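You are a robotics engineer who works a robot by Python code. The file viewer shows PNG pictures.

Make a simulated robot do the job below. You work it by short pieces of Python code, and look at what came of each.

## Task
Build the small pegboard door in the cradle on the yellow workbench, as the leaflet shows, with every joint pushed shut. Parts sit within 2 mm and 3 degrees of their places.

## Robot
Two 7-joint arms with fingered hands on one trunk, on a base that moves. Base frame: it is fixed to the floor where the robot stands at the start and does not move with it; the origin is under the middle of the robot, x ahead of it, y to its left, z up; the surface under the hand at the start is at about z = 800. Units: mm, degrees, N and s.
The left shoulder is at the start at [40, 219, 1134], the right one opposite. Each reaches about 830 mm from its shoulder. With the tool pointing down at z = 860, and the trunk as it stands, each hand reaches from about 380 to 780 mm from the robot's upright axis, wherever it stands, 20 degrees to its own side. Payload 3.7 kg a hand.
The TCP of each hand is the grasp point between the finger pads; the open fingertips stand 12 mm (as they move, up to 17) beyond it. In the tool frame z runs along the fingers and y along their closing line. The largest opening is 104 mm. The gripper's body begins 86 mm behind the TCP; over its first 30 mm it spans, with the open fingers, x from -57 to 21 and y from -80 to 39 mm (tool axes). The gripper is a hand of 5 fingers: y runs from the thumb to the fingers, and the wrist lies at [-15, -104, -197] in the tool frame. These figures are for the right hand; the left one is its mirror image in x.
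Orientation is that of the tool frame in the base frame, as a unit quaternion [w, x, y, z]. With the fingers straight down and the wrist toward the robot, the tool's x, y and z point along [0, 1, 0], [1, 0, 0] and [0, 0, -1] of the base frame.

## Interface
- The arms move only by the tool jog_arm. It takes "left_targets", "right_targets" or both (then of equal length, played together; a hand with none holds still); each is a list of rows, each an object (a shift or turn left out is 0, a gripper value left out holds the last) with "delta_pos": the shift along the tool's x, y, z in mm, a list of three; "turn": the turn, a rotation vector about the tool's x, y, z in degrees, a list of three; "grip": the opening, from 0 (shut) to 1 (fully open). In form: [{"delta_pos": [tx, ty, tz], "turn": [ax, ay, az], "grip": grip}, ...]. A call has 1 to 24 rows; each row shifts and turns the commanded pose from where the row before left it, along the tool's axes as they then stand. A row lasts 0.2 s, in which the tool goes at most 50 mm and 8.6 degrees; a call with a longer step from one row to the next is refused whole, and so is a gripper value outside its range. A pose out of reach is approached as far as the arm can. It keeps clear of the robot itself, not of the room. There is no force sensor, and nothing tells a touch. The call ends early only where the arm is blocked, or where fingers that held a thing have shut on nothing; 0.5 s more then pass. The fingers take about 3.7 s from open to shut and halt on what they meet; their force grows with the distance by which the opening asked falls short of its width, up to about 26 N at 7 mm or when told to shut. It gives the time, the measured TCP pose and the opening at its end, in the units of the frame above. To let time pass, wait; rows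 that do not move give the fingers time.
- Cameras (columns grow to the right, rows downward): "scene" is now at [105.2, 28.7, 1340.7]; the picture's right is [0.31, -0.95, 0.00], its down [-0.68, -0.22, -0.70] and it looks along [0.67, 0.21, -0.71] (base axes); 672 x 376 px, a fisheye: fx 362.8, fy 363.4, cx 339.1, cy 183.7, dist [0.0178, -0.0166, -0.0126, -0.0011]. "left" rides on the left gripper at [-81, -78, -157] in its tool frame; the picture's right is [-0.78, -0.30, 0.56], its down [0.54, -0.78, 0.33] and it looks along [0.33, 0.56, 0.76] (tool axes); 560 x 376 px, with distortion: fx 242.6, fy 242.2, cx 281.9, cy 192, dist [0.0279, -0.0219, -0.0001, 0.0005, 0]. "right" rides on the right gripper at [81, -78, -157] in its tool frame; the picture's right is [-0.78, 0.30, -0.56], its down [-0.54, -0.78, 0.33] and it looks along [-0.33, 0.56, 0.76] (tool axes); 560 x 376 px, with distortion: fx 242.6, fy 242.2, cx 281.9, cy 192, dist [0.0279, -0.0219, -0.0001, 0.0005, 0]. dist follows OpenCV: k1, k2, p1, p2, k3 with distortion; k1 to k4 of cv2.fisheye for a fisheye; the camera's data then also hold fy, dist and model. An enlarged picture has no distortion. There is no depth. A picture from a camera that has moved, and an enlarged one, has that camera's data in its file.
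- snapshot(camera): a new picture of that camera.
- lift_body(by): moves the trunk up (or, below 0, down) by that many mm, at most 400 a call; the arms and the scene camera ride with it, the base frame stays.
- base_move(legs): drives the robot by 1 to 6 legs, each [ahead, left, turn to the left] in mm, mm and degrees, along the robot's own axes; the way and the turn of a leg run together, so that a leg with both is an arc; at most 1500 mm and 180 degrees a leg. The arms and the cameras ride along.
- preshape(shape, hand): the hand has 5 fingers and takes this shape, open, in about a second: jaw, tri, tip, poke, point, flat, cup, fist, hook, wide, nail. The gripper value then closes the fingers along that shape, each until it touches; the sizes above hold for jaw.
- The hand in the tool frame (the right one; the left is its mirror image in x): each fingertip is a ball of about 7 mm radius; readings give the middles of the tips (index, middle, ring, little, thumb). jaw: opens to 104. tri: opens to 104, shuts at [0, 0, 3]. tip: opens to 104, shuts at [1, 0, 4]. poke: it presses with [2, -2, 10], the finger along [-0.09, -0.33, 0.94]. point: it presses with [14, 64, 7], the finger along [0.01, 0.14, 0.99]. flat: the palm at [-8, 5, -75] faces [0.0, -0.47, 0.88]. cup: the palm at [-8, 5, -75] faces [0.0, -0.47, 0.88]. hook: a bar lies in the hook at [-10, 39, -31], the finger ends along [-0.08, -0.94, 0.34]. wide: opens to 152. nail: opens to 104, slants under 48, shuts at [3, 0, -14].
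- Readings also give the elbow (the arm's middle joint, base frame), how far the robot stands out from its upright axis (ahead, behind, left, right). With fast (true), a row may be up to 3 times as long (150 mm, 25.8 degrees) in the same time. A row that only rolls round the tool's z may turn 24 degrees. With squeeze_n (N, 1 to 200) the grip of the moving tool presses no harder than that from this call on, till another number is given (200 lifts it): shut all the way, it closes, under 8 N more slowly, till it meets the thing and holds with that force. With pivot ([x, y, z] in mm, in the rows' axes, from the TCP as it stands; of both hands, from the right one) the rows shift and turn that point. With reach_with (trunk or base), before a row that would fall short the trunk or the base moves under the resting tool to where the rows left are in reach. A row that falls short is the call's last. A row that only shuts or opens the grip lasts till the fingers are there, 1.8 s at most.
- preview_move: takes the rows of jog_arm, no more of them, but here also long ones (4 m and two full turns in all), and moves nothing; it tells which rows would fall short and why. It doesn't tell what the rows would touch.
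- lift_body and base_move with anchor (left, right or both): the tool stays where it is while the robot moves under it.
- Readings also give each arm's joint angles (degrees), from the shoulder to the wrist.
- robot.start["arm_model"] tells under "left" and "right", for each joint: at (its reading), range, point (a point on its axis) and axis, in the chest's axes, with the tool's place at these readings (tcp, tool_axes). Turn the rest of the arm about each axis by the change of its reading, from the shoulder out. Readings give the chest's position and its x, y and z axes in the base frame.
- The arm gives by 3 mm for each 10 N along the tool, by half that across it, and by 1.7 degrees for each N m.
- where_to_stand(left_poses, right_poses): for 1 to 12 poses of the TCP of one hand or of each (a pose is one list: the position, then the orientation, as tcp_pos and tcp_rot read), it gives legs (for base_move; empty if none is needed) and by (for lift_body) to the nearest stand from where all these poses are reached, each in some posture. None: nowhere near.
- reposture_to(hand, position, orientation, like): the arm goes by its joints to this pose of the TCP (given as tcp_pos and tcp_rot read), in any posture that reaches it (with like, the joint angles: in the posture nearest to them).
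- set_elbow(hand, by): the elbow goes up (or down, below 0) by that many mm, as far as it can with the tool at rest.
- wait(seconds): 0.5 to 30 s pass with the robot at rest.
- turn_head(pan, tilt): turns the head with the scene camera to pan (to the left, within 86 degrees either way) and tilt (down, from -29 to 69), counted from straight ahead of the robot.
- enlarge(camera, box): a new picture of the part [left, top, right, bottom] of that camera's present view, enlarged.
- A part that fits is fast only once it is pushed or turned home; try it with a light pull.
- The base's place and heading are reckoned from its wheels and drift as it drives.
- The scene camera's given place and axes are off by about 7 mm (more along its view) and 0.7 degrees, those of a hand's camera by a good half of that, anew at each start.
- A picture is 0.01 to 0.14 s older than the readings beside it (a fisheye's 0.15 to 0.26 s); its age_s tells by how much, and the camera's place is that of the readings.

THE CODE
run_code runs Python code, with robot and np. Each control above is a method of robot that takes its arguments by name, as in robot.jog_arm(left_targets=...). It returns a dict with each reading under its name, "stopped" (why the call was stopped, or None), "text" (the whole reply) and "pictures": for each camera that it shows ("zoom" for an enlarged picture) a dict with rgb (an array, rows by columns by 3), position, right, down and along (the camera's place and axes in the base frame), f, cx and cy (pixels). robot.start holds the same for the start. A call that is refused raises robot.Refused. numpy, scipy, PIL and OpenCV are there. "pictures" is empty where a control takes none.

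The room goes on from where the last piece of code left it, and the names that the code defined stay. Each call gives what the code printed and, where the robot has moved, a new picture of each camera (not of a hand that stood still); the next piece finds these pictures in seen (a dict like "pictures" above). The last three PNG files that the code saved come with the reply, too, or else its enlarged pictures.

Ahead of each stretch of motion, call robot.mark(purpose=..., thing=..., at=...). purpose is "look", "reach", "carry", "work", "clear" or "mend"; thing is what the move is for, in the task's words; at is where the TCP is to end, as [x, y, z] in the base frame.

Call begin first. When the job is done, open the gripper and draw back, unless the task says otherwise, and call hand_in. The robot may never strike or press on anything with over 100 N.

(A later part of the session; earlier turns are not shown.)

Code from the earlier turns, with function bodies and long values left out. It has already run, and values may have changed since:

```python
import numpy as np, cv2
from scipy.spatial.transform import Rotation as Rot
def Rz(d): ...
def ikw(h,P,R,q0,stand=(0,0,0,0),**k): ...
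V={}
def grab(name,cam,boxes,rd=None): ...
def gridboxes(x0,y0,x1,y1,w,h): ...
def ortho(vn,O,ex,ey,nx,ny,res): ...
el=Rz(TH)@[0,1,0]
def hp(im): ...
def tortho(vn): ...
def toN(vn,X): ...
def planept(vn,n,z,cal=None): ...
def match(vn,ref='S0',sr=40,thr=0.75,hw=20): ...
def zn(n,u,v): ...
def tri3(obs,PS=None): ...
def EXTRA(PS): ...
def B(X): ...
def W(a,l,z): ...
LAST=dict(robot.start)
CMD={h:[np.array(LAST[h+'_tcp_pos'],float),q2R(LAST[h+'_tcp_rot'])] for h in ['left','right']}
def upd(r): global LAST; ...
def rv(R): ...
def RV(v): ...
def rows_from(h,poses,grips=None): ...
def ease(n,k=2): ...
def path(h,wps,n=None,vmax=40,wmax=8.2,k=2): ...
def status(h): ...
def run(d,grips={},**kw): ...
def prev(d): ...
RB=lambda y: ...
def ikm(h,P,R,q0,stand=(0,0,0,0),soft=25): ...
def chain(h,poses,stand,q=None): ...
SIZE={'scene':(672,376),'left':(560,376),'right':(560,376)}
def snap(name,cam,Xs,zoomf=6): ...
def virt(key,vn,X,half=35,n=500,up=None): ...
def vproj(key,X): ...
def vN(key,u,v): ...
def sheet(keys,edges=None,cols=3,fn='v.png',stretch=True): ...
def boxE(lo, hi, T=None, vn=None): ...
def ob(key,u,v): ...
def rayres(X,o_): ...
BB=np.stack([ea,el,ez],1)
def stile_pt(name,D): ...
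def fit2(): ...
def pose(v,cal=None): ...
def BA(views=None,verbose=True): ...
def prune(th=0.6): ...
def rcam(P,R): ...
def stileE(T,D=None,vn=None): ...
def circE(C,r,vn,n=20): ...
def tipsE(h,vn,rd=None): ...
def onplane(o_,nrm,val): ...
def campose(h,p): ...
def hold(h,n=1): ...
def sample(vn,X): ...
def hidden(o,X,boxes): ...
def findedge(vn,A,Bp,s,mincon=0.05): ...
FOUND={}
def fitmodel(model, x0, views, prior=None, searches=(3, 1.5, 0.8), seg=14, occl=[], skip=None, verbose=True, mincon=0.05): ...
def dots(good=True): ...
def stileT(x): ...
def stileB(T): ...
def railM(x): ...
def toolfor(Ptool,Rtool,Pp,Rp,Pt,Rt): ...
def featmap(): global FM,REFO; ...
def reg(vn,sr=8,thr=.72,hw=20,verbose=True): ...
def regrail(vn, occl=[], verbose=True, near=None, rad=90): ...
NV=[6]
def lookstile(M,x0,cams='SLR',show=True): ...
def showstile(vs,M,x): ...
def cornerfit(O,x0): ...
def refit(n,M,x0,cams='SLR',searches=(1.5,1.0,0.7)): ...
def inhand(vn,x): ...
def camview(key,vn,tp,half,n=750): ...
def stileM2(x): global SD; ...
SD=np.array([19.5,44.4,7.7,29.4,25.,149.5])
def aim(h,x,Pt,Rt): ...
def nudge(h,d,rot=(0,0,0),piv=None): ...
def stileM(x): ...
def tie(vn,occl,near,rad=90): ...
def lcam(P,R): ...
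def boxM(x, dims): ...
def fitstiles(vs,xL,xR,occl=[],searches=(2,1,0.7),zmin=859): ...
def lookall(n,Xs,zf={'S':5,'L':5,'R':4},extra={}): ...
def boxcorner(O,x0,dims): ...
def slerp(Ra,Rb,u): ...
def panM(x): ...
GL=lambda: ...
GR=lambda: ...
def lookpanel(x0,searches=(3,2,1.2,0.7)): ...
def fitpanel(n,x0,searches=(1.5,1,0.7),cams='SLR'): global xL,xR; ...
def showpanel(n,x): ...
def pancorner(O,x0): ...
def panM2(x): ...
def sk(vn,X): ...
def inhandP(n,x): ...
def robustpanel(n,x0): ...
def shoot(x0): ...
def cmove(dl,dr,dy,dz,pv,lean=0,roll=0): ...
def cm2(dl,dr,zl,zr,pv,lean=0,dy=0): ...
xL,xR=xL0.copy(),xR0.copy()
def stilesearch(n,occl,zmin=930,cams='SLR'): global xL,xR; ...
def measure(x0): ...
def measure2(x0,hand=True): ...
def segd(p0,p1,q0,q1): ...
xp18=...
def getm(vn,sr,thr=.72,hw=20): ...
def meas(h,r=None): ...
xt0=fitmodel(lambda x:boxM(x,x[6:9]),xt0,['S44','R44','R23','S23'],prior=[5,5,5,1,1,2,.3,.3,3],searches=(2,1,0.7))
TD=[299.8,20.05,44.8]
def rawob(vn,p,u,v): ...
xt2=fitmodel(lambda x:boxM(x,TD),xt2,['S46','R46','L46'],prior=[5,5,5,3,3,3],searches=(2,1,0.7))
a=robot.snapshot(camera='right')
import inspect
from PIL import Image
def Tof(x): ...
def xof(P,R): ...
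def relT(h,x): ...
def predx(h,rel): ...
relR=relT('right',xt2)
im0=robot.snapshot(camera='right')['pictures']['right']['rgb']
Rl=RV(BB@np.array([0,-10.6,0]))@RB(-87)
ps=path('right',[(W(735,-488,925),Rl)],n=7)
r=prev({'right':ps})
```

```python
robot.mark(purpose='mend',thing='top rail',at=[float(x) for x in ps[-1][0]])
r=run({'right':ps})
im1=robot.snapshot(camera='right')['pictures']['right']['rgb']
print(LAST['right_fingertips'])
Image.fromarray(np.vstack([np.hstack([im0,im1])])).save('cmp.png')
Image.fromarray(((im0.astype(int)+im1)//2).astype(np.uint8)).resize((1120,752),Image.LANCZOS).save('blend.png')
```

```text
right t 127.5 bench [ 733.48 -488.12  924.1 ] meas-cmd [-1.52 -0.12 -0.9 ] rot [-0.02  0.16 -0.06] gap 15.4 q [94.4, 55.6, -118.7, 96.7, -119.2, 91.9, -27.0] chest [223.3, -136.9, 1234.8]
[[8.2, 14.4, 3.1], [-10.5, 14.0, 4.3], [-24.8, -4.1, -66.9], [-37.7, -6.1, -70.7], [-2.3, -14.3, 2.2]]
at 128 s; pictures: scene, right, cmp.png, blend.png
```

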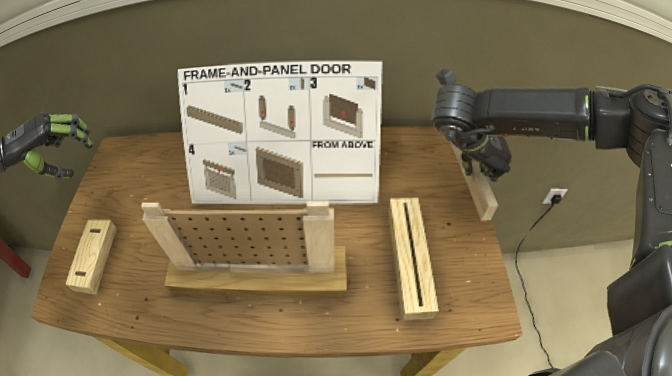

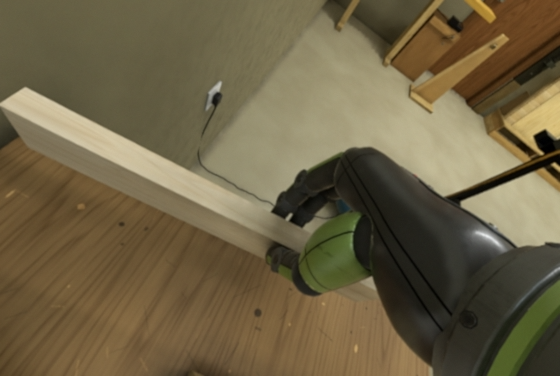

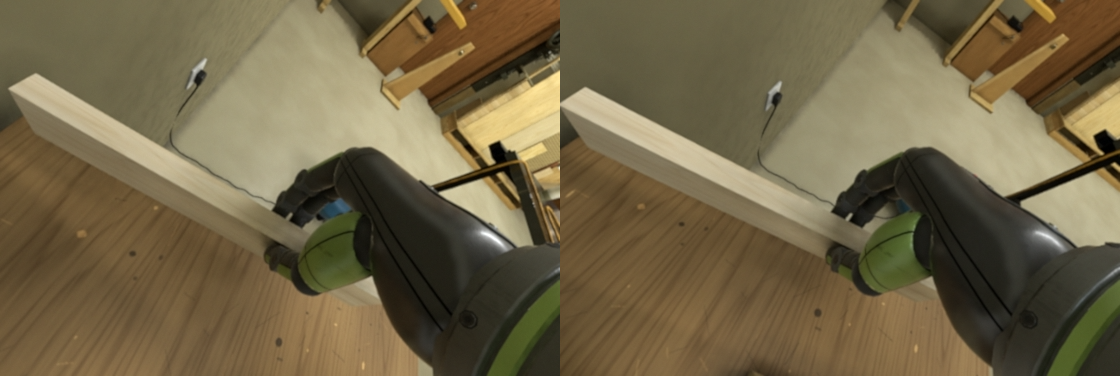

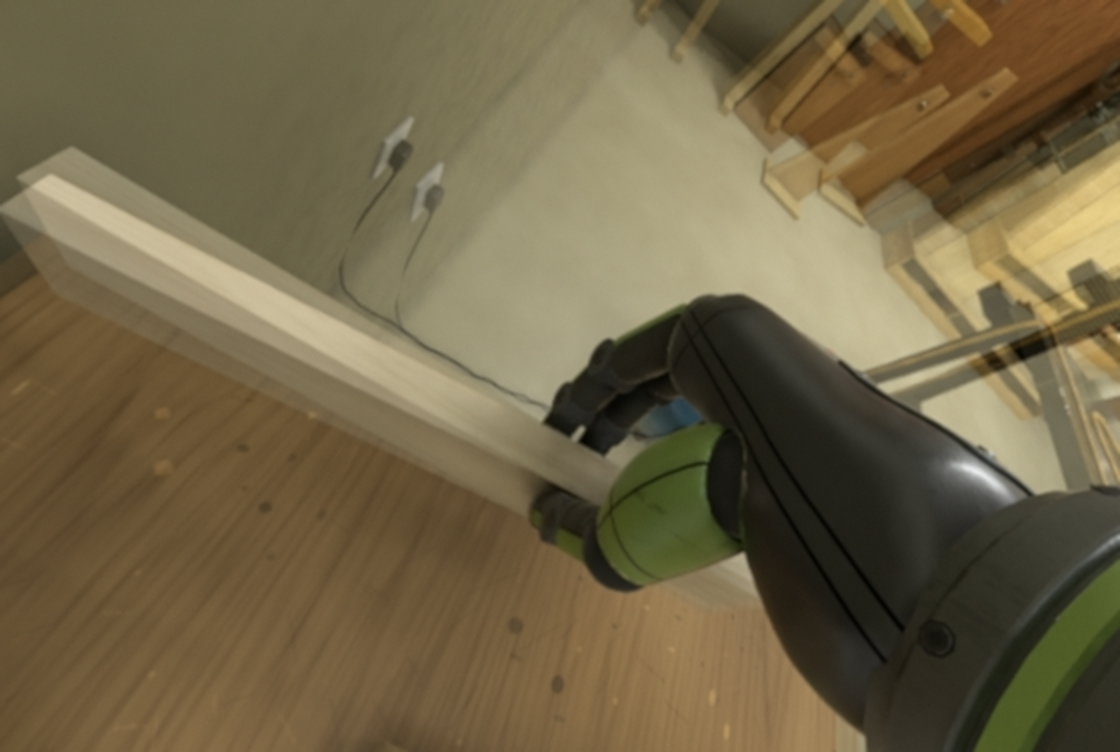

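```python
xp=predx('right',relR);P,R=Tof(xp)
Xf=P+R@np.array([150,0,-22]);Xn=P+R@np.array([-150,0,-22]);Xm=P+R@np.array([-52,0,-15])
snap('S47','scene',np.array([Xf,Xn,Xm]));snap('R47','right',np.array([Xf,Xn,Xm,P,(P+Xf)/2]),4);snap('L47','left',np.array([Xf,Xn,Xm,P]),6)
NV[0]=47
virt('a','S47',Xn,50);virt('b','R47',Xf,50);virt('c','R47',Xn,50);virt('d','L47',Xn,50);virt('e','L47',Xf,50);virt('f','S47',Xf,50)
sheet('abcdef',[(boxM(xp,TD)[0],(0,255,0))])
```

```text
at 128 s; pictures: v.png
```

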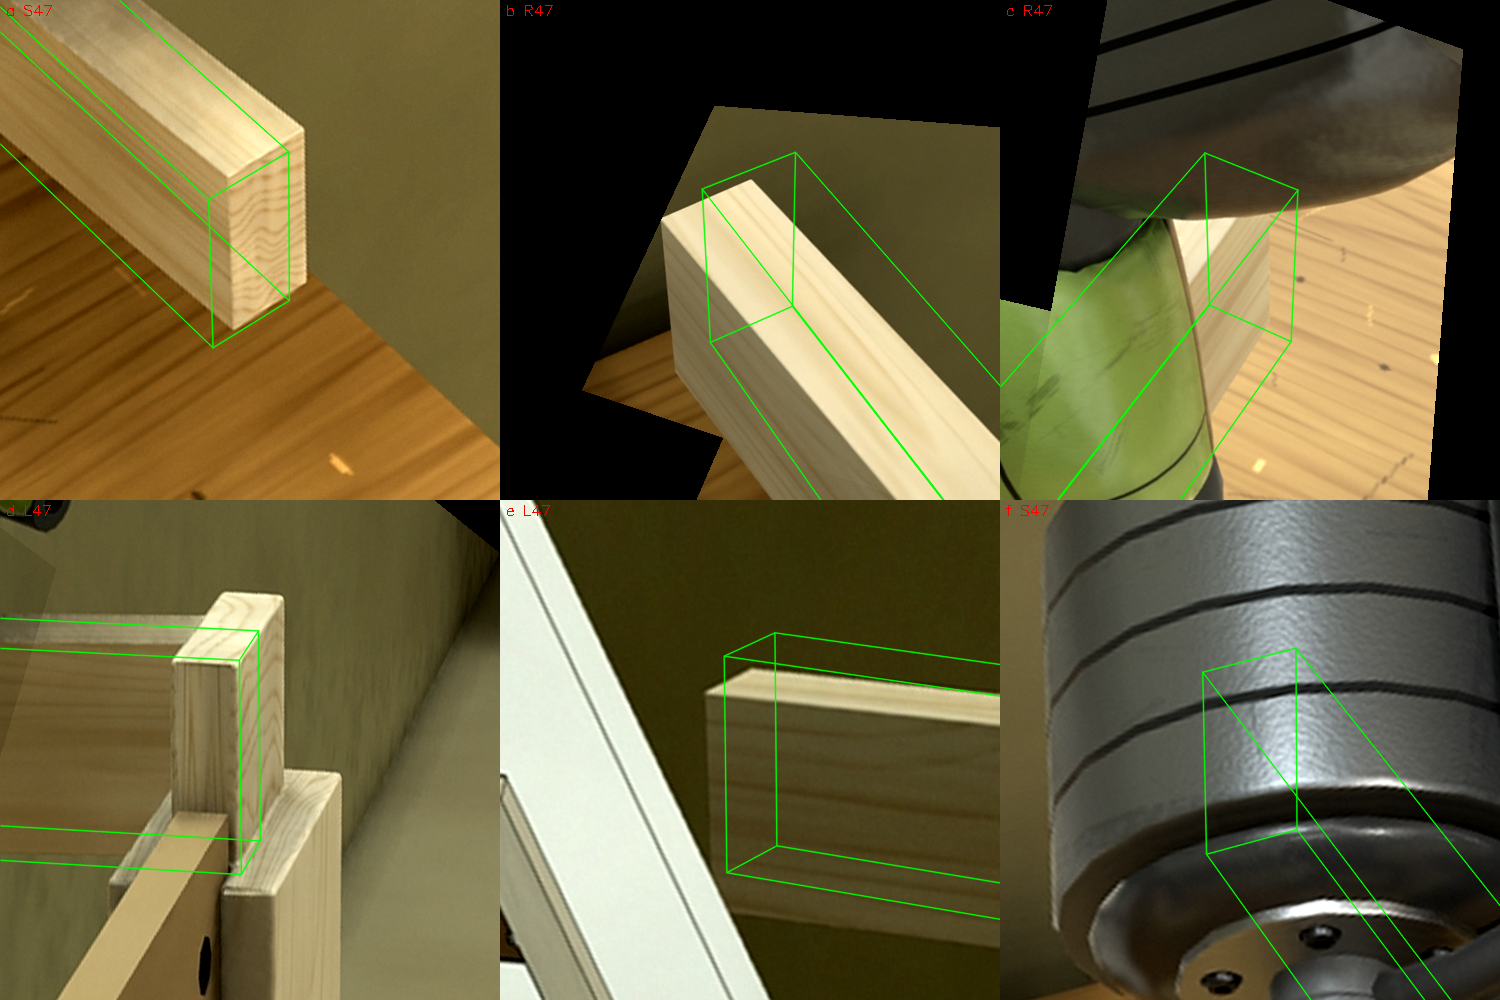

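```python
O=[((-1,1,0),ob('a',228,177)),((-1,-1,0),ob('a',304,128)),((-1,1,1),ob('a',233,331)),((-1,-1,1),ob('a',307,282)),
((1,1,0),ob('b',661,218)),((1,-1,0),ob('b',751,179)),((1,1,1),ob('b',676,371)),((1,1,0),ob('e',705,692)),((1,-1,0),ob('e',752,668)),((-1,1,1),ob('c',1269,323))]
xt3=boxcorner(O,xp,TD);print(xp);print(relT('right',xt3))
```

```text
corner fit [ 785.98 -486.54  933.74   -0.11    1.67    2.34] 0.34
[ 785.02 -487.87  935.31   -0.5     0.39   -0.27]
(array([53.39,  1.17,  0.03]), array([[ 0.98,  0.01,  0.21],
       [ 0.01, -1.  ,  0.01],
       [ 0.21, -0.01, -0.98]]))
at 128 s; pictures: none, as the robot has not moved
```

```python
relR=relT('right',xt3)
stand=(223.0,-141.4,35.6,None)
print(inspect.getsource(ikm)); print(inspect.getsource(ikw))
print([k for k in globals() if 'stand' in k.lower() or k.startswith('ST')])
```

```text
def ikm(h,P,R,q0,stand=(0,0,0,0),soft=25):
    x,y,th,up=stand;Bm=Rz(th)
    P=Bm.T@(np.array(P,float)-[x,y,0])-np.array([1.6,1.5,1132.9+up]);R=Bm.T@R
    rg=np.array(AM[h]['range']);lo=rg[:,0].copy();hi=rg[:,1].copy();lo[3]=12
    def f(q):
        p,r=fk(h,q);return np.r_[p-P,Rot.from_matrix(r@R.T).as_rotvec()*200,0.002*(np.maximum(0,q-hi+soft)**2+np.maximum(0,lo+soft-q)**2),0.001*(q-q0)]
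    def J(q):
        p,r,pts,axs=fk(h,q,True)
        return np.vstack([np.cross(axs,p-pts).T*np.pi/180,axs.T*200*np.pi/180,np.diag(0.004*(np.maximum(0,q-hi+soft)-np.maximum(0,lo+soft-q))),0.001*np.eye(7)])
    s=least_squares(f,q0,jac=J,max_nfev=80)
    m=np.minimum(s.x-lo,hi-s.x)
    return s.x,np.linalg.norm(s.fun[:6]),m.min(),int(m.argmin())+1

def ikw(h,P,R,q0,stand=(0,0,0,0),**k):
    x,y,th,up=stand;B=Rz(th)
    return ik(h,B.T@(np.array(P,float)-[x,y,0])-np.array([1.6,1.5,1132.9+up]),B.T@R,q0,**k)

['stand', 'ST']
at 128 s; pictures: none, as the robot has not moved
```

```python
stand=(223.0,-141.4,35.6,102)
def railR(yaw=0,tilt=0,roll=0):  # rail frame x -> bench +l ; tilt>0: left end up
    return BB@RV([0,0,90+yaw])@RV([0,-tilt,0])@RV([roll,0,0])
def handfor(P,R,rel): Rh=R@rel[1].T;return P-Rh@rel[0],Rh
Pend,Rend=handfor(W(580.2,-52.7,1112),railR(-0.3,1.5),relR)
print(B(Pend),BB.T@Rend)
wps=[(W(700,-440,1040),railR(-80,1)@relR[1].T),(W(612,-290,1100),railR(-42,1.5)@relR[1].T),(Pend,Rend)]
psR=path('right',wps,n=20,k=4)
for p,r in psR[::2]+psR[-1:]:
    P=p+r@relR[0];R=r@relR[1]
    print(B(p).round(0),'far',B(P+R@[150,0,-45]).round(0),'near',B(P+R@[-150,0,-45]).round(0))
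print(chain('right',psR,stand,LAST['right_joint angles']))
for tl in (0,12,20,28):
    RL=RV(BB@np.array([-tl,0,0]))@RB(-0.3)
    PL=W(580.9,66,1150)
    psL=path('left',[(W(610,170,1135),slerp(CMD['left'][1],RL,0.5)),(PL-RL[:,2]*0+el*50*np.tan(np.radians(tl)),RL)],n=20,k=4)
    c=chain('left',psL+[(W(580.9,66,1100),RL),(W(580.9,66,1036),RL)],stand,LAST['left_joint angles']);print(tl,B(RL[:,2]),c[0][::3],c[0][-3:],c[1])
```

```text
[ 579.34 -104.6  1099.46] [[-0.01  1.    0.01]
 [ 0.97  0.    0.24]
 [ 0.24  0.01 -0.97]]
[ 734. -487.  932.] far [ 935. -478.  894.] near [ 635. -492.  901.]
[ 727. -478.  967.] far [ 928. -462.  931.] near [ 629. -487.  935.]
[ 711. -455. 1020.] far [ 911. -427.  988.] near [ 614. -470.  986.]
[ 687. -421. 1056.] far [ 881. -363. 1026.] near [ 594. -449. 1020.]
[ 652. -369. 1083.] far [ 829. -268. 1054.] near [ 569. -418. 1047.]
[ 620. -310. 1099.] far [ 769. -172. 1070.] near [ 550. -377. 1062.]
[ 601. -255. 1100.] far [ 713.  -86. 1071.] near [ 548. -336. 1064.]
[ 587. -196. 1100.] far [ 658.   -6. 1071.] near [ 554. -288. 1064.]
[ 581. -142. 1100.] far [ 610.   59. 1071.] near [ 567. -238. 1063.]
[ 579. -111. 1100.] far [ 586.   92. 1071.] near [ 577. -208. 1063.]
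[ 579. -105. 1099.] far [ 581.   98. 1071.] near [ 579. -201. 1063.]
([(24, 6), (23, 6), (22, 6), (20, 6), (18, 6), (17, 6), (18, 6), (18, 6), (17, 4), (14, 4), (12, 4), (11, 4), (11, 4), (12, 4), (13, 4), (15, 4), (18, 4), (20, 4), (21, 4), (22, 4)], array([ 126.21,   19.06, -115.74,  121.99, -108.05,   68.13,  -52.92]))
0 [ 0.  0. -1.] [(23, 5), (29, 5), (43, 5), (44, 4), (36, 4), (30, 4), (29, 4), (25, 4)] [(29, 4), (26, 4), (25, 4)] [ 89.35  52.54 -89.88 119.29  59.17 -67.63  57.3 ]
12 [-0.   -0.21 -0.98] [(23, 5), (28, 5), (39, 5), (48, 4), (40, 4), (34, 4), (32, 4), (27, 4)] [(31, 4), (28, 4), (27, 4)] [ 87.3   57.92 -88.87 116.84  67.72 -56.07  53.71]
20 [ 0.   -0.34 -0.94] [(23, 5), (27, 5), (36, 5), (48, 5), (43, 4), (37, 4), (34, 4), (29, 4)] [(34, 4), (30, 4), (29, 4)] [ 85.66  60.83 -88.71 114.68  74.98 -48.63  49.71]
28 [ 0.   -0.47 -0.88] [(23, 5), (26, 5), (33, 5), (42, 5), (46, 4), (40, 4), (37, 4), (32, 4)] [(36, 4), (32, 4), (32, 4)] [ 83.7   63.13 -88.76 112.16  84.12 -41.78  43.8 ]
at 128 s; pictures: none, as the robot has not moved
```

```python
wps=[(W(690,-455,1075),railR(-84,1)@relR[1].T),(W(615,-310,1108),railR(-48,1.5)@relR[1].T),(Pend,Rend)]
psR=path('right',wps,n=22,k=4)
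for p,r in psR[::2]+psR[-1:]:
    P=p+r@relR[0];R=r@relR[1]
    print(B(p).round(0),'far',B(P+R@[150,0,-45]).round(0),'near',B(P+R@[-150,0,-45]).round(0))
RL=RV(BB@np.array([-15,0,0]))@RB(-0.3)
psL=path('left',[(W(612,170,1135),slerp(CMD['left'][1],RL,0.5)),(W(580.9,79,1150),RL)],n=22,k=4)
r=prev({'right':psR,'left':psL})
```

```text
[ 734. -488.  933.] far [ 935. -479.  894.] near [ 636. -493.  902.]
[ 728. -484.  973.] far [ 929. -473.  936.] near [ 630. -490.  940.]
[ 712. -473. 1034.] far [ 914. -458. 1000.] near [ 615. -481. 1000.]
[ 691. -456. 1074.] far [ 893. -435. 1044.] near [ 594. -466. 1039.]
[ 664. -418. 1092.] far [ 856. -354. 1063.] near [ 572. -450. 1057.]
[ 634. -358. 1105.] far [ 807. -253. 1075.] near [ 551. -409. 1068.]
[ 612. -300. 1108.] far [ 757. -159. 1079.] near [ 543. -368. 1072.]
[ 597. -246. 1108.] far [ 707.  -75. 1079.] near [ 545. -328. 1071.]
[ 586. -190. 1106.] far [ 655.    1. 1078.] near [ 554. -282. 1070.]
[ 580. -139. 1103.] far [ 609.   62. 1074.] near [ 567. -235. 1067.]
[ 579. -110. 1100.] far [ 586.   93. 1072.] near [ 577. -207. 1064.]
[ 579. -105. 1099.] far [ 581.   98. 1071.] near [ 579. -201. 1063.]
every row is in reach
left fingertips at the last pose, as now bent (base frame): [[557.0, 274.0, 1149.0], [551.0, 290.0, 1144.0], [503.0, 305.0, 1197.0], [498.0, 317.0, 1201.0], [491.0, 260.0, 1147.0]]
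right fingertips at the last pose, as now bent (base frame): [[593.0, 111.0, 1098.0], [598.0, 95.0, 1093.0], [591.0, 59.0, 1157.0], [595.0, 47.0, 1160.0], [569.0, 92.0, 1097.0]]
at 128 s; pictures: scene
```

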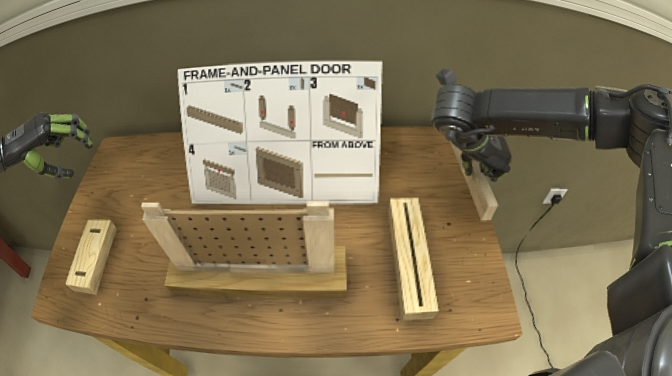

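```python
Rend=railR(-0.3,3)@relR[1].T
wps=[(W(690,-455,1075),railR(-84,3)@relR[1].T),(W(615,-310,1108),railR(-48,4.5)@relR[1].T),(Pend,Rend)]
psR=path('right',wps,n=22,k=4)
psL=path('left',[(W(612,170,1138),slerp(CMD['left'][1],RL,0.5)),(W(580.9,80,1153),RL)],n=22,k=4)
r=robot.preview_move(right_targets=rows_from('right',psR),left_targets=rows_from('left',psL))
assert 'every row is in reach' in r['text'],r['text']
robot.mark(purpose='carry',thing='top rail',at=[float(x) for x in Pend])
r=run({'right':psR,'left':psL})
print(LAST['right_fingertips'])
```

```text
right t 133.2 bench [ 579.03 -104.78 1099.1 ] meas-cmd [-0.31 -0.18 -0.36] rot [-0.05 -0.28 -0.19] gap 15.9 q [112.9, 26.0, -102.3, 124.7, -114.7, 81.1, -56.6] chest [222.1, -136.0, 1234.6]
left t 133.2 bench [ 581.31   78.66 1153.9 ] meas-cmd [ 0.41 -1.34  0.9 ] rot [-0.07  0.09 -0.19] gap 50.2 q [121.6, 56.1, -109.0, 111.6, 94.9, -53.4, 46.0] chest [222.1, -136.0, 1234.6]
[[8.8, 14.4, 3.4], [-10.5, 14.0, 4.3], [-24.8, -4.1, -66.9], [-37.7, -6.1, -70.7], [-1.6, -15.2, 1.6]]
at 133 s; pictures: scene, right, left
```

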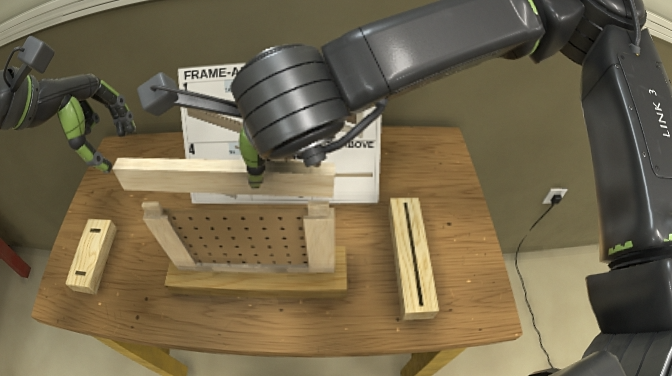

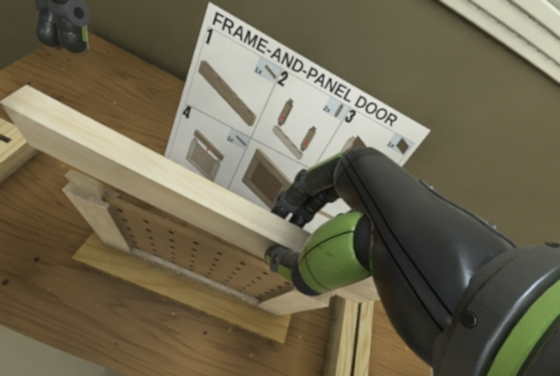

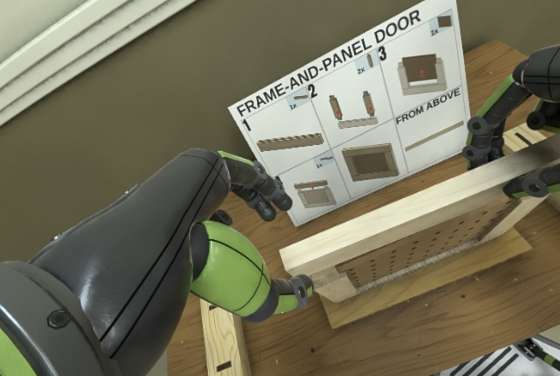

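```python
def lookall(n,xp):
    P,R=Tof(xp)
    Xs=[P+R@np.array([s,0,-22]) for s in (-140,-80,-20,40,90,140)]
    Xd=[W(580,l,z) for l in (75,-180) for z in (1020,970,915,860)]+[W(580,l,858) for l in (10,-50,-110)]+[W(580,l,1012) for l in (10,-50,-110)]
    for c,cam,zf in (('S','scene',6),('R','right',4),('L','left',4)):
        nm=c+str(n)
        snap(nm,cam,np.array(Xs+Xd),zf)
        Wd,H=SIZE[cam];grab(nm,cam,[[x,y,x+Wd/3,y+H/3] for x in np.linspace(0,Wd*2/3,4) for y in np.linspace(0,H*2/3,4)])
    NV[0]=n
xp=predx('right',relR);print(xp)
lookall(48,xp)
for c in 'SLR': reg(c+'48')
P,R=Tof(xp);Xf=P+R@np.array([140,0,-35]);Xn=P+R@np.array([-140,0,-35])
virt('a','S48',Xf,60);virt('b','R48',Xf,60);virt('c','L48',Xf,60);virt('d','S48',Xn,60);virt('e','R48',Xn,60);virt('f','L48',P+R@np.array([-60,0,-35]),60)
sheet('abcdef',[(boxM(xp,TD)[0],(0,255,0))])
```

```text
[ 579.99  -53.22 1112.95    2.09   -2.54   89.49]
out of view L48 [ 578.95 -191.9  1083.77] 584 145
S48 109 feat [-0.11  0.82 -0.23  0.05  0.02 -0.03] med 0.11
L48 38 feat [-0.17  1.64  0.03 -0.03 -0.01  0.12] med 0.09
R48 61 feat [ 1.31 -1.    0.46 -0.02  0.09 -0.06] med 0.13
at 133 s; pictures: v.png
```

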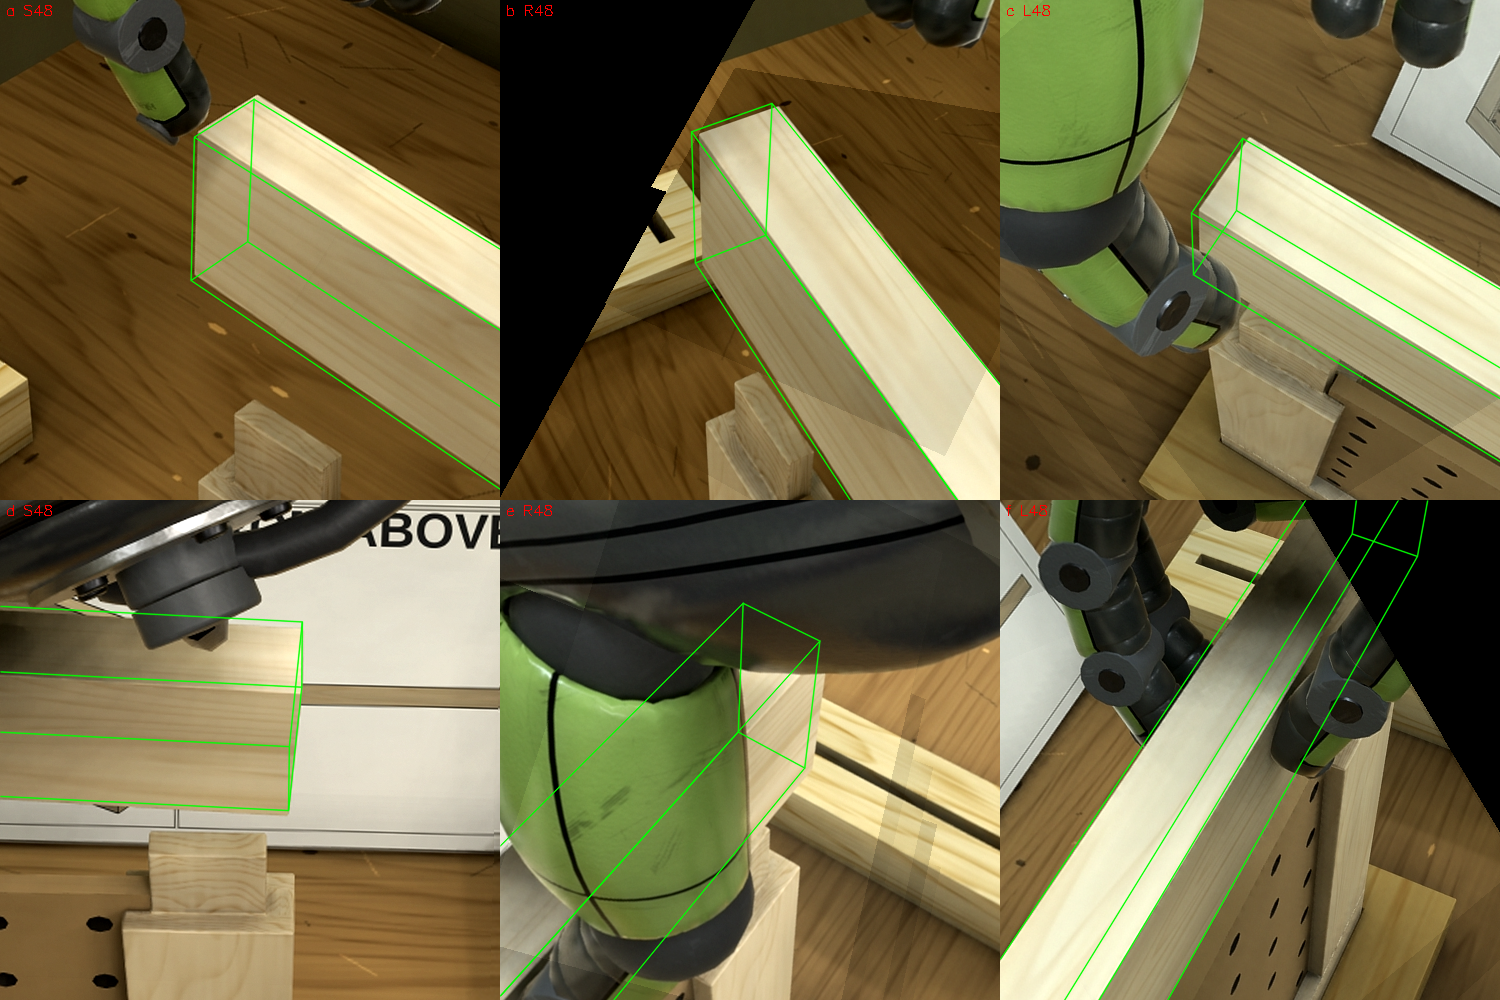

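```python
def railT(y): return W(*y[:3]),railR(y[3],y[4],y[5])   # top centre, yaw, tilt(left up), roll
def topM(y):
    T=railT(y);b=([-TD[0]/2,-TD[1]/2,-TD[2]],[TD[0]/2,TD[1]/2,0],T);return boxE(*b),[b]
def yof(P,R):
    e=Rot.from_matrix(BB.T@R).as_euler('ZYX',degrees=True);return np.r_[B(P),e[0]-90,-e[1],e[2]]
def mort(y):
    P,R=railT(y);return B(P+R@[127.5,0,-TD[2]]),B(P+R@[-127.5,0,-TD[2]])
O=[((1,1,0),ob('a',198,133)),((1,-1,0),ob('a',257,94)),((1,1,1),ob('a',195,277)),((1,1,0),ob('b',699,133)),((1,-1,0),ob('b',779,106)),((1,1,0),ob('c',1199,210)),((1,-1,0),ob('c',1248,138)),
((-1,1,1),ob('d',288,814)),((-1,-1,0),ob('d',303,625)),((-1,1,1),ob('e',812,765))]
x=boxcorner(O,xp,TD);y0=yof(*Tof(x));print(y0)
y48=fitmodel(topM,y0,['S48','L48','R48'],prior=[1,1,1,1,1,1],searches=(1.2,0.8))
print(mort(y48))
stilesearch(48,topM(y48)[1]+panM(xp18)[1])
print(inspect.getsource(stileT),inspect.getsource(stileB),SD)
```

```text
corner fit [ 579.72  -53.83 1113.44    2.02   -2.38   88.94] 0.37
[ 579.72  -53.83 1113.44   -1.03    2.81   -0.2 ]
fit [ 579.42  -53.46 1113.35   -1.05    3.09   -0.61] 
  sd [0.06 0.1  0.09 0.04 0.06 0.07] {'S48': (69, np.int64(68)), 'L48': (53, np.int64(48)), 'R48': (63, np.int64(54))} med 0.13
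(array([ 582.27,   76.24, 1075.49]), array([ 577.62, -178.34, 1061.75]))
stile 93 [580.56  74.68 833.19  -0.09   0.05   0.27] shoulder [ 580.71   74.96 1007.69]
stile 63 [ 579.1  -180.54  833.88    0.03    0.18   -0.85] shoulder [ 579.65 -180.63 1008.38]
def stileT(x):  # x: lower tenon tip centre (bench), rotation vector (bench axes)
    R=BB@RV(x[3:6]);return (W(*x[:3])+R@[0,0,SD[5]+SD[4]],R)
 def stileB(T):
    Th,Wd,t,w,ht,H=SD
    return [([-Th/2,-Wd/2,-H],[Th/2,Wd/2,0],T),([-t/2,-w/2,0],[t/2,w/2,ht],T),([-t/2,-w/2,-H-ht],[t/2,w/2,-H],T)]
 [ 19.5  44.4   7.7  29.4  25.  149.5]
at 133 s; pictures: none, as the robot has not moved
```

```python
PL=W(582.0,67,1105.5)
ps=path('left',[(PL,RL)],n=5)
robot.mark(purpose='reach',thing='top rail',at=[float(x) for x in PL])
r=run({'left':ps+[ps[-1]]*2},{'left':[0.46,0.43,0.40,0.37,0.34,0.33,0]})
print(LAST['left_fingertips'],LAST['right_fingertips'])
```

```text
left t 136.5 bench [ 582.08   66.9  1106.9 ] meas-cmd [ 0.08 -0.1   1.4 ] rot [-0.01 -0.01 -0.18] gap 14.5 q [117.9, 55.1, -112.9, 115.0, 86.4, -47.5, 52.5] chest [222.2, -136.0, 1235.1]
[[-9.2, 15.4, 4.0], [9.2, 16.0, 3.0], [23.9, -6.5, -60.1], [35.2, -8.4, -65.8], [0.4, -14.0, 2.5]] [[6.6, 13.5, 2.7], [-12.2, 12.6, 2.9], [-24.8, -4.1, -66.9], [-37.7, -6.1, -70.7], [-1.6, -15.4, 1.9]]
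at 136 s; pictures: scene, left
```

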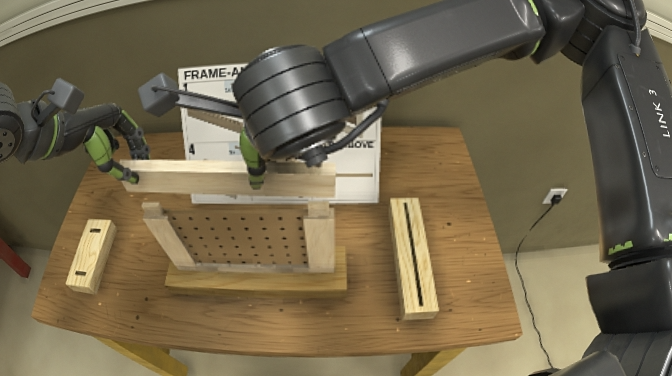

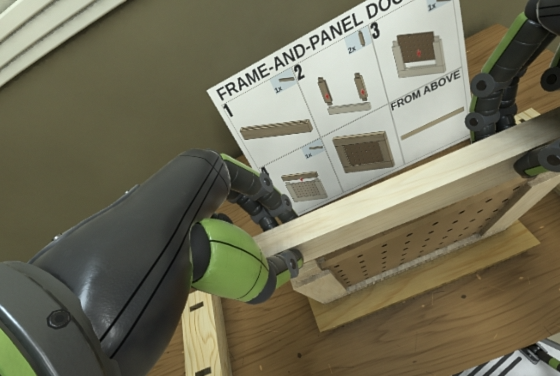

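```python
def topsearch(n,y0,cams='SLR',wide=1.0):
    vs=[c+str(n) for c in cams];best=None
    for d in ([0]*6,[1,0,0,0,0,0],[-1,0,0,0,0,0],[0,0,0,.6,0,0],[0,0,0,-.6,0,0],[0,1.2,0,0,0,0],[0,-1.2,0,0,0,0],[0,0,1,0,0,0],[0,0,-1,0,0,0]):
        y=fitmodel(topM,y0+np.array(d)*wide,vs,prior=[1.5,1.5,1.5,1,1,1],searches=(2,1.2,0.7),verbose=False)
        sc=sum(f[1] for vn in vs for f in FOUND[vn])
        if best is None or sc>best[0]: best=(sc,y)
    y=fitmodel(topM,best[1],vs,prior=[1,1,1,1,1,1],searches=(0.7,))
    print('mortise mouths L,R',*mort(y));return y
def showtop(n,y,ov=True,half=45):
    P,R=railT(y);Xf=P+R@np.array([128,0,-45]);Xn=P+R@np.array([-128,0,-45]);n=str(n)
    virt('a','S'+n,Xf,half);virt('b','R'+n,Xf,half);virt('c','L'+n,Xf,half);virt('d','S'+n,Xn,half);virt('e','R'+n,Xn,half);virt('f','L'+n,Xn+el*20,half)
    E=[(lambda vn:boxE(*topM(y)[1][0],vn),(0,255,0)),(lambda vn:sum([boxE(*b,vn) for x in (xL,xR) for b in stileB(stileT(x))[:2]],[]),(255,0,0))]
    sheet('abcdef',E if ov else None)
lookall(49,xof(*railT(y48)))
for c in 'SLR': reg(c+'49')
y49=topsearch(49,y48)
stilesearch(49,topM(y49)[1]+panM(xp18)[1])
showtop(49,y49,half=60)
```

```text
out of view L49 [ 577.12 -192.05 1083.84] 607 112
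S49 107 feat [-0.04  1.07 -0.31  0.07  0.02 -0.02] med 0.11
L49 27 feat [-0.09 -0.54  0.33  0.05  0.03 -0.01] med 0.09
R49 48 feat [ 1.55 -0.9  -1.32 -0.02  0.08  0.02] med 0.13
fit [ 579.96  -54.6  1111.41   -1.77    1.71   -0.18] 
  sd [0.07 0.11 0.1  0.04 0.06 0.06] {'S49': (69, np.int64(67)), 'L49': (48, np.int64(48)), 'R49': (59, np.int64(54))} med 0.08
mortise mouths L,R [ 584.07   74.12 1070.44] [ 576.2  -180.65 1062.83]
stile 95 [580.64  74.94 833.43  -0.05   0.08   0.29] shoulder [ 580.88   75.09 1007.93]
stile 59 [ 579.21 -180.59  833.87   -0.      0.13   -0.88] shoulder [ 579.62 -180.58 1008.37]
at 136 s; pictures: v.png
```

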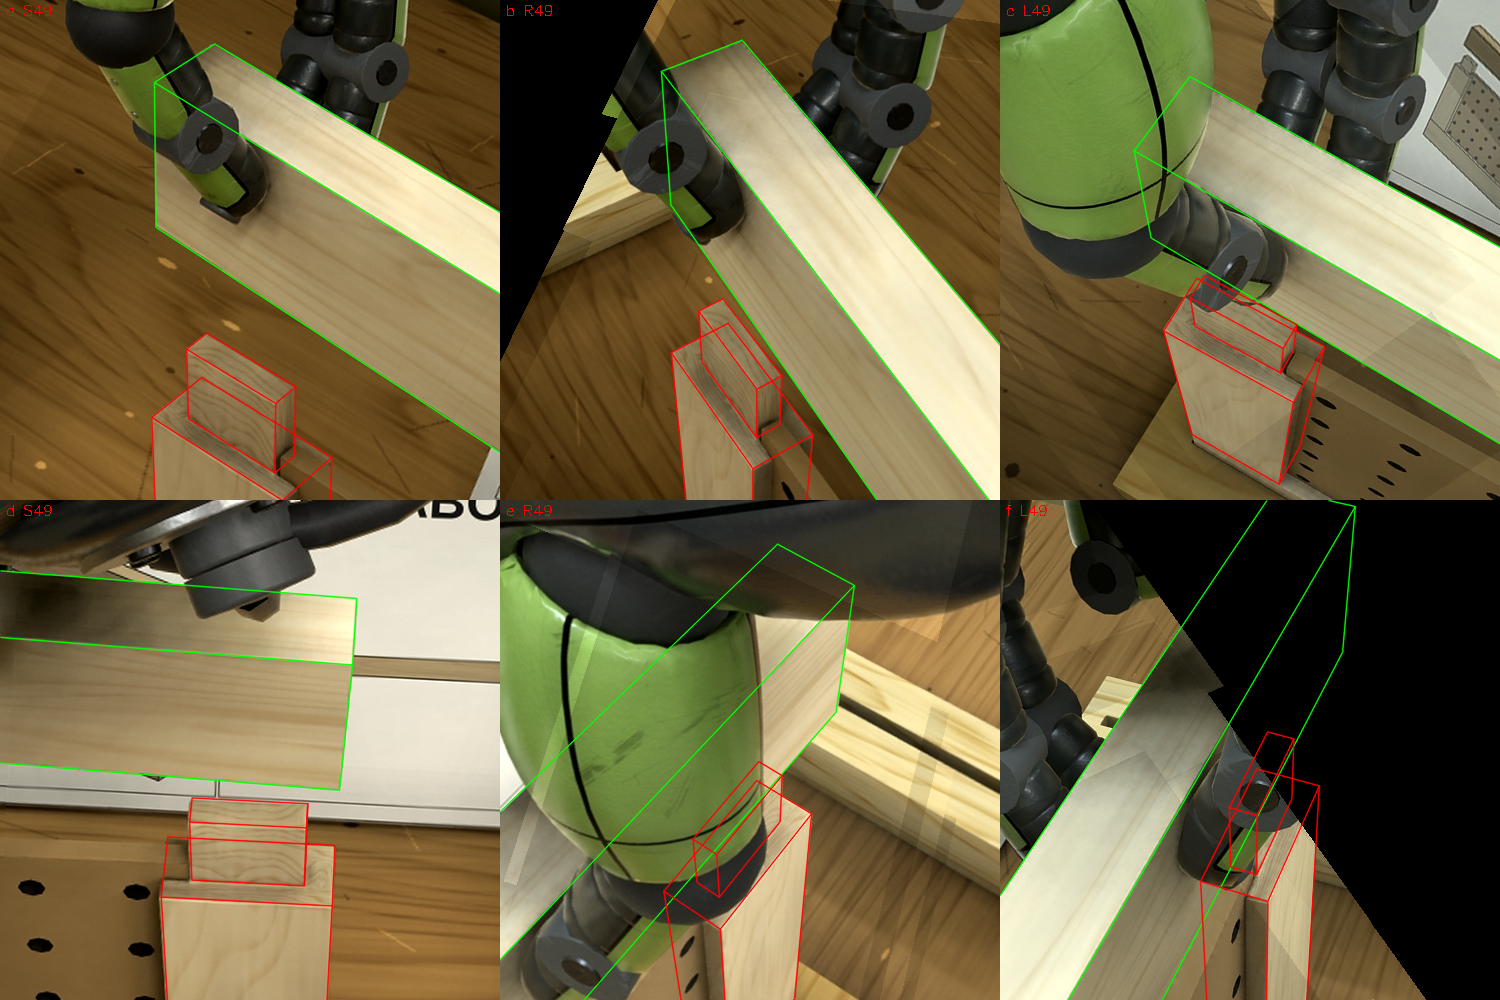

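```python
def rigid(y,mL,mR,roll=0):
    # poses of both hands that take the mortise mouths from their measured places to mL,mR (bench)
    mL=np.array(mL,float);mR=np.array(mR,float);d=mL-mR
    R1=railR(-np.degrees(np.arctan2(d[0],d[1])),np.degrees(np.arctan2(d[2],d[1])),roll);P1=W(*(mL+mR)/2)+R1@[0,0,TD[2]]
    P0,R0=railT(y);D=R1@R0.T
    return {h:(P1+D@(CMD[h][0]-P0),D@CMD[h][1]) for h in ('left','right')}
T=rigid(y49,(580.9,74.9,1036.8),(579.7,-180.3,1036.8),0)
for h in T: print(h,B(T[h][0]-CMD[h][0]))
robot.mark(purpose='carry',thing='top rail',at=[float(x) for x in T['right'][0]])
r=run({h:path(h,[T[h]],n=5) for h in T})
yp=np.array([580.3,-52.7,1081.6,-0.27,0,0])
lookall(50,xof(*railT(yp)))
for c in 'SLR': reg(c+'50')
y50=topsearch(50,yp)
stilesearch(50,topM(y50)[1]+panM(xp18)[1])
showtop(50,y50)
print(LAST['left_fingertips'],LAST['right_fingertips'])
```

```text
left [ -2.87   1.68 -33.43]
right [  1.62   1.56 -28.32]
left t 138.0 bench [ 580.32   67.32 1072.7 ] meas-cmd [ 1.19 -1.36  0.63] rot [ 0.12  0.01 -0.18] gap 14.6 q [113.7, 56.3, -114.3, 116.6, 80.0, -44.2, 57.2] chest [222.1, -135.9, 1235.1]
right t 138.0 bench [ 579.82 -103.79 1071.3 ] meas-cmd [-1.15 -0.75  0.16] rot [ 0.2   0.14 -0.17] gap 16.3 q [109.9, 25.0, -104.8, 124.0, -118.2, 79.9, -57.0] chest [222.1, -135.9, 1235.1]
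out of view L50 [ 579.64 -192.7  1059.6 ] 612 112
S50 103 feat [ 0.14  0.69 -0.08  0.04  0.01 -0.02] med 0.11
L50 22 feat [-0.42  0.56 -0.39 -0.05  0.03  0.01] med 0.04
R50 46 feat [-0.03 -0.49 -0.7   0.01  0.02  0.02] med 0.1
fit [ 580.47  -53.18 1081.04   -0.23   -0.09    0.39] 
  sd [0.07 0.1  0.11 0.04 0.07 0.06] {'S50': (64, np.int64(61)), 'L50': (50, np.int64(49)), 'R50': (60, np.int64(53))} med 0.1
mortise mouths L,R [ 580.68   74.25 1036.04] [ 579.64 -180.75 1036.45]
stile 63 [580.52  74.63 833.39  -0.19   0.21   0.41] shoulder [ 581.16   75.21 1007.88]
stile 45 [ 579.1  -180.18  833.73    0.18    0.19   -0.78] shoulder [ 579.67 -180.72 1008.23]
[[-7.2, 14.7, 3.8], [9.2, 15.0, 2.9], [24.1, -4.4, -66.7], [37.1, -5.8, -69.9], [0.4, -14.0, 2.5]] [[5.5, 13.9, 3.5], [-11.9, 14.5, 3.0], [-24.8, -4.1, -66.9], [-37.7, -6.1, -70.7], [-1.6, -15.4, 1.9]]
at 138 s; pictures: scene, right, left, v.png
```

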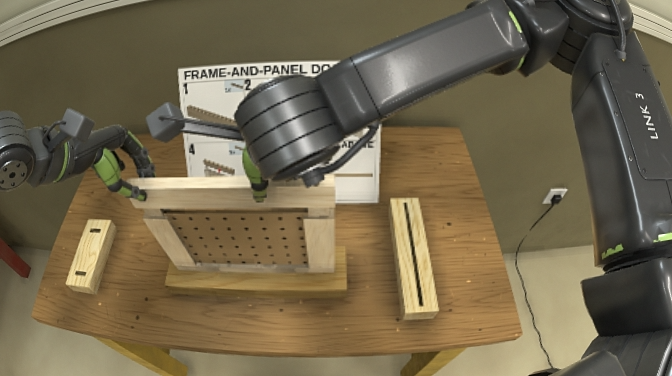

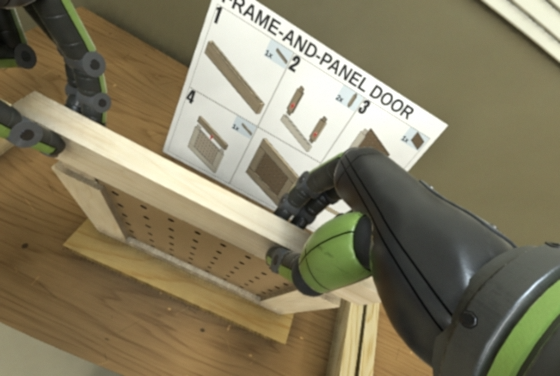

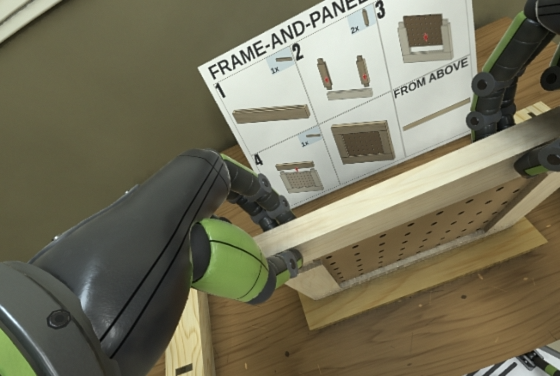

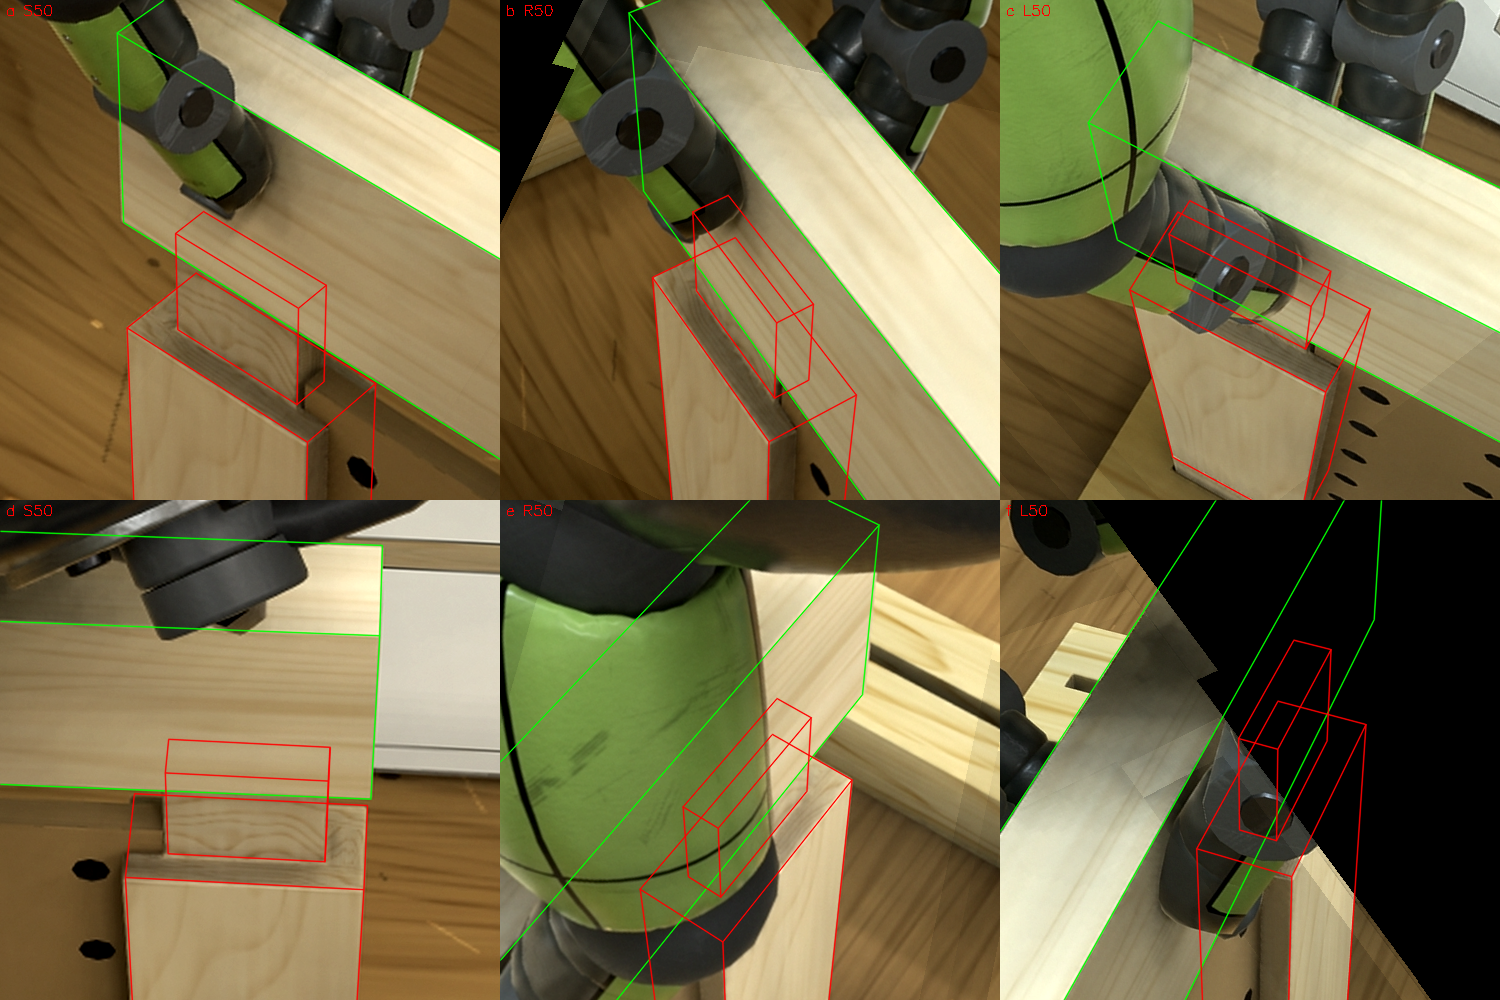

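```python
T1=rigid(y50,(580.9,74.85,1034.6),(579.7,-180.15,1034.9),0.3)
T2=rigid(y50,(580.9,74.85,1029.5),(579.7,-180.15,1029.8),0.3)
robot.mark(purpose='carry',thing='top rail',at=[float(x) for x in T2['right'][0]])
r=run({h:[T1[h]]+[(T1[h][0]+u*(T2[h][0]-T1[h][0]),T2[h][1]) for u in (0.25,0.5,0.75,1)] for h in T1})
yp=np.array([580.3,-52.7,1075.3,-0.27,0,0.3])
lookall(51,xof(*railT(yp)))
for c in 'SLR': reg(c+'51')
y51=topsearch(51,yp,wide=1.5)
stilesearch(51,topM(y51)[1]+panM(xp18)[1])
showtop(51,y51)
print(LAST['left_fingertips'],LAST['right_fingertips'])
```

```text
left t 139.5 bench [ 578.49   67.56 1066.5 ] meas-cmd [-0.79 -1.71  0.98] rot [ 0.25  0.09 -0.05] gap 14.6 q [112.8, 56.3, -114.5, 116.5, 79.0, -43.6, 57.5] chest [222.2, -135.8, 1235.1]
right t 139.5 bench [ 580.73 -102.74 1065.  ] meas-cmd [-0.29 -0.29  0.47] rot [ 0.02  0.26 -0.13] gap 15.6 q [109.2, 24.7, -105.4, 123.9, -119.1, 79.7, -56.6] chest [222.2, -135.8, 1235.1]
out of view L51 [ 579.53 -192.7  1053.3 ] 614 110
S51 106 feat [ 0.08  0.96 -0.34  0.06  0.01 -0.02] med 0.11
L51 22 feat [ 0.44 -0.18  0.23 -0.02  0.   -0.12] med 0.12
R51 50 feat [ 1.   -1.28 -0.83  0.01 -0.05 -0.04] med 0.11
fit [ 581.28  -52.34 1074.18    0.05    0.25    0.43] 
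  sd [0.07 0.12 0.11 0.04 0.07 0.06] {'S51': (66, np.int64(66)), 'L51': (49, np.int64(47)), 'R51': (56, np.int64(52))} med 0.05
mortise mouths L,R [ 580.82   75.36 1029.95] [ 581.06 -179.64 1028.82]
stile 63 [580.36  74.58 833.53  -0.23   0.26   0.25] shoulder [ 581.13   75.28 1008.02]
stile 40 [ 579.06 -180.29  833.38   -0.06    0.21   -0.99] shoulder [ 579.69 -180.11 1007.88]
[[-7.2, 14.7, 3.8], [9.2, 15.0, 2.9], [24.1, -4.4, -66.7], [37.1, -5.8, -69.9], [0.4, -14.0, 2.5]] [[6.9, 14.1, 2.0], [-10.8, 13.6, 2.6], [-24.8, -4.1, -66.9], [-37.7, -6.1, -70.7], [-1.6, -15.4, 1.9]]
at 139 s; pictures: scene, right, left, v.png
```

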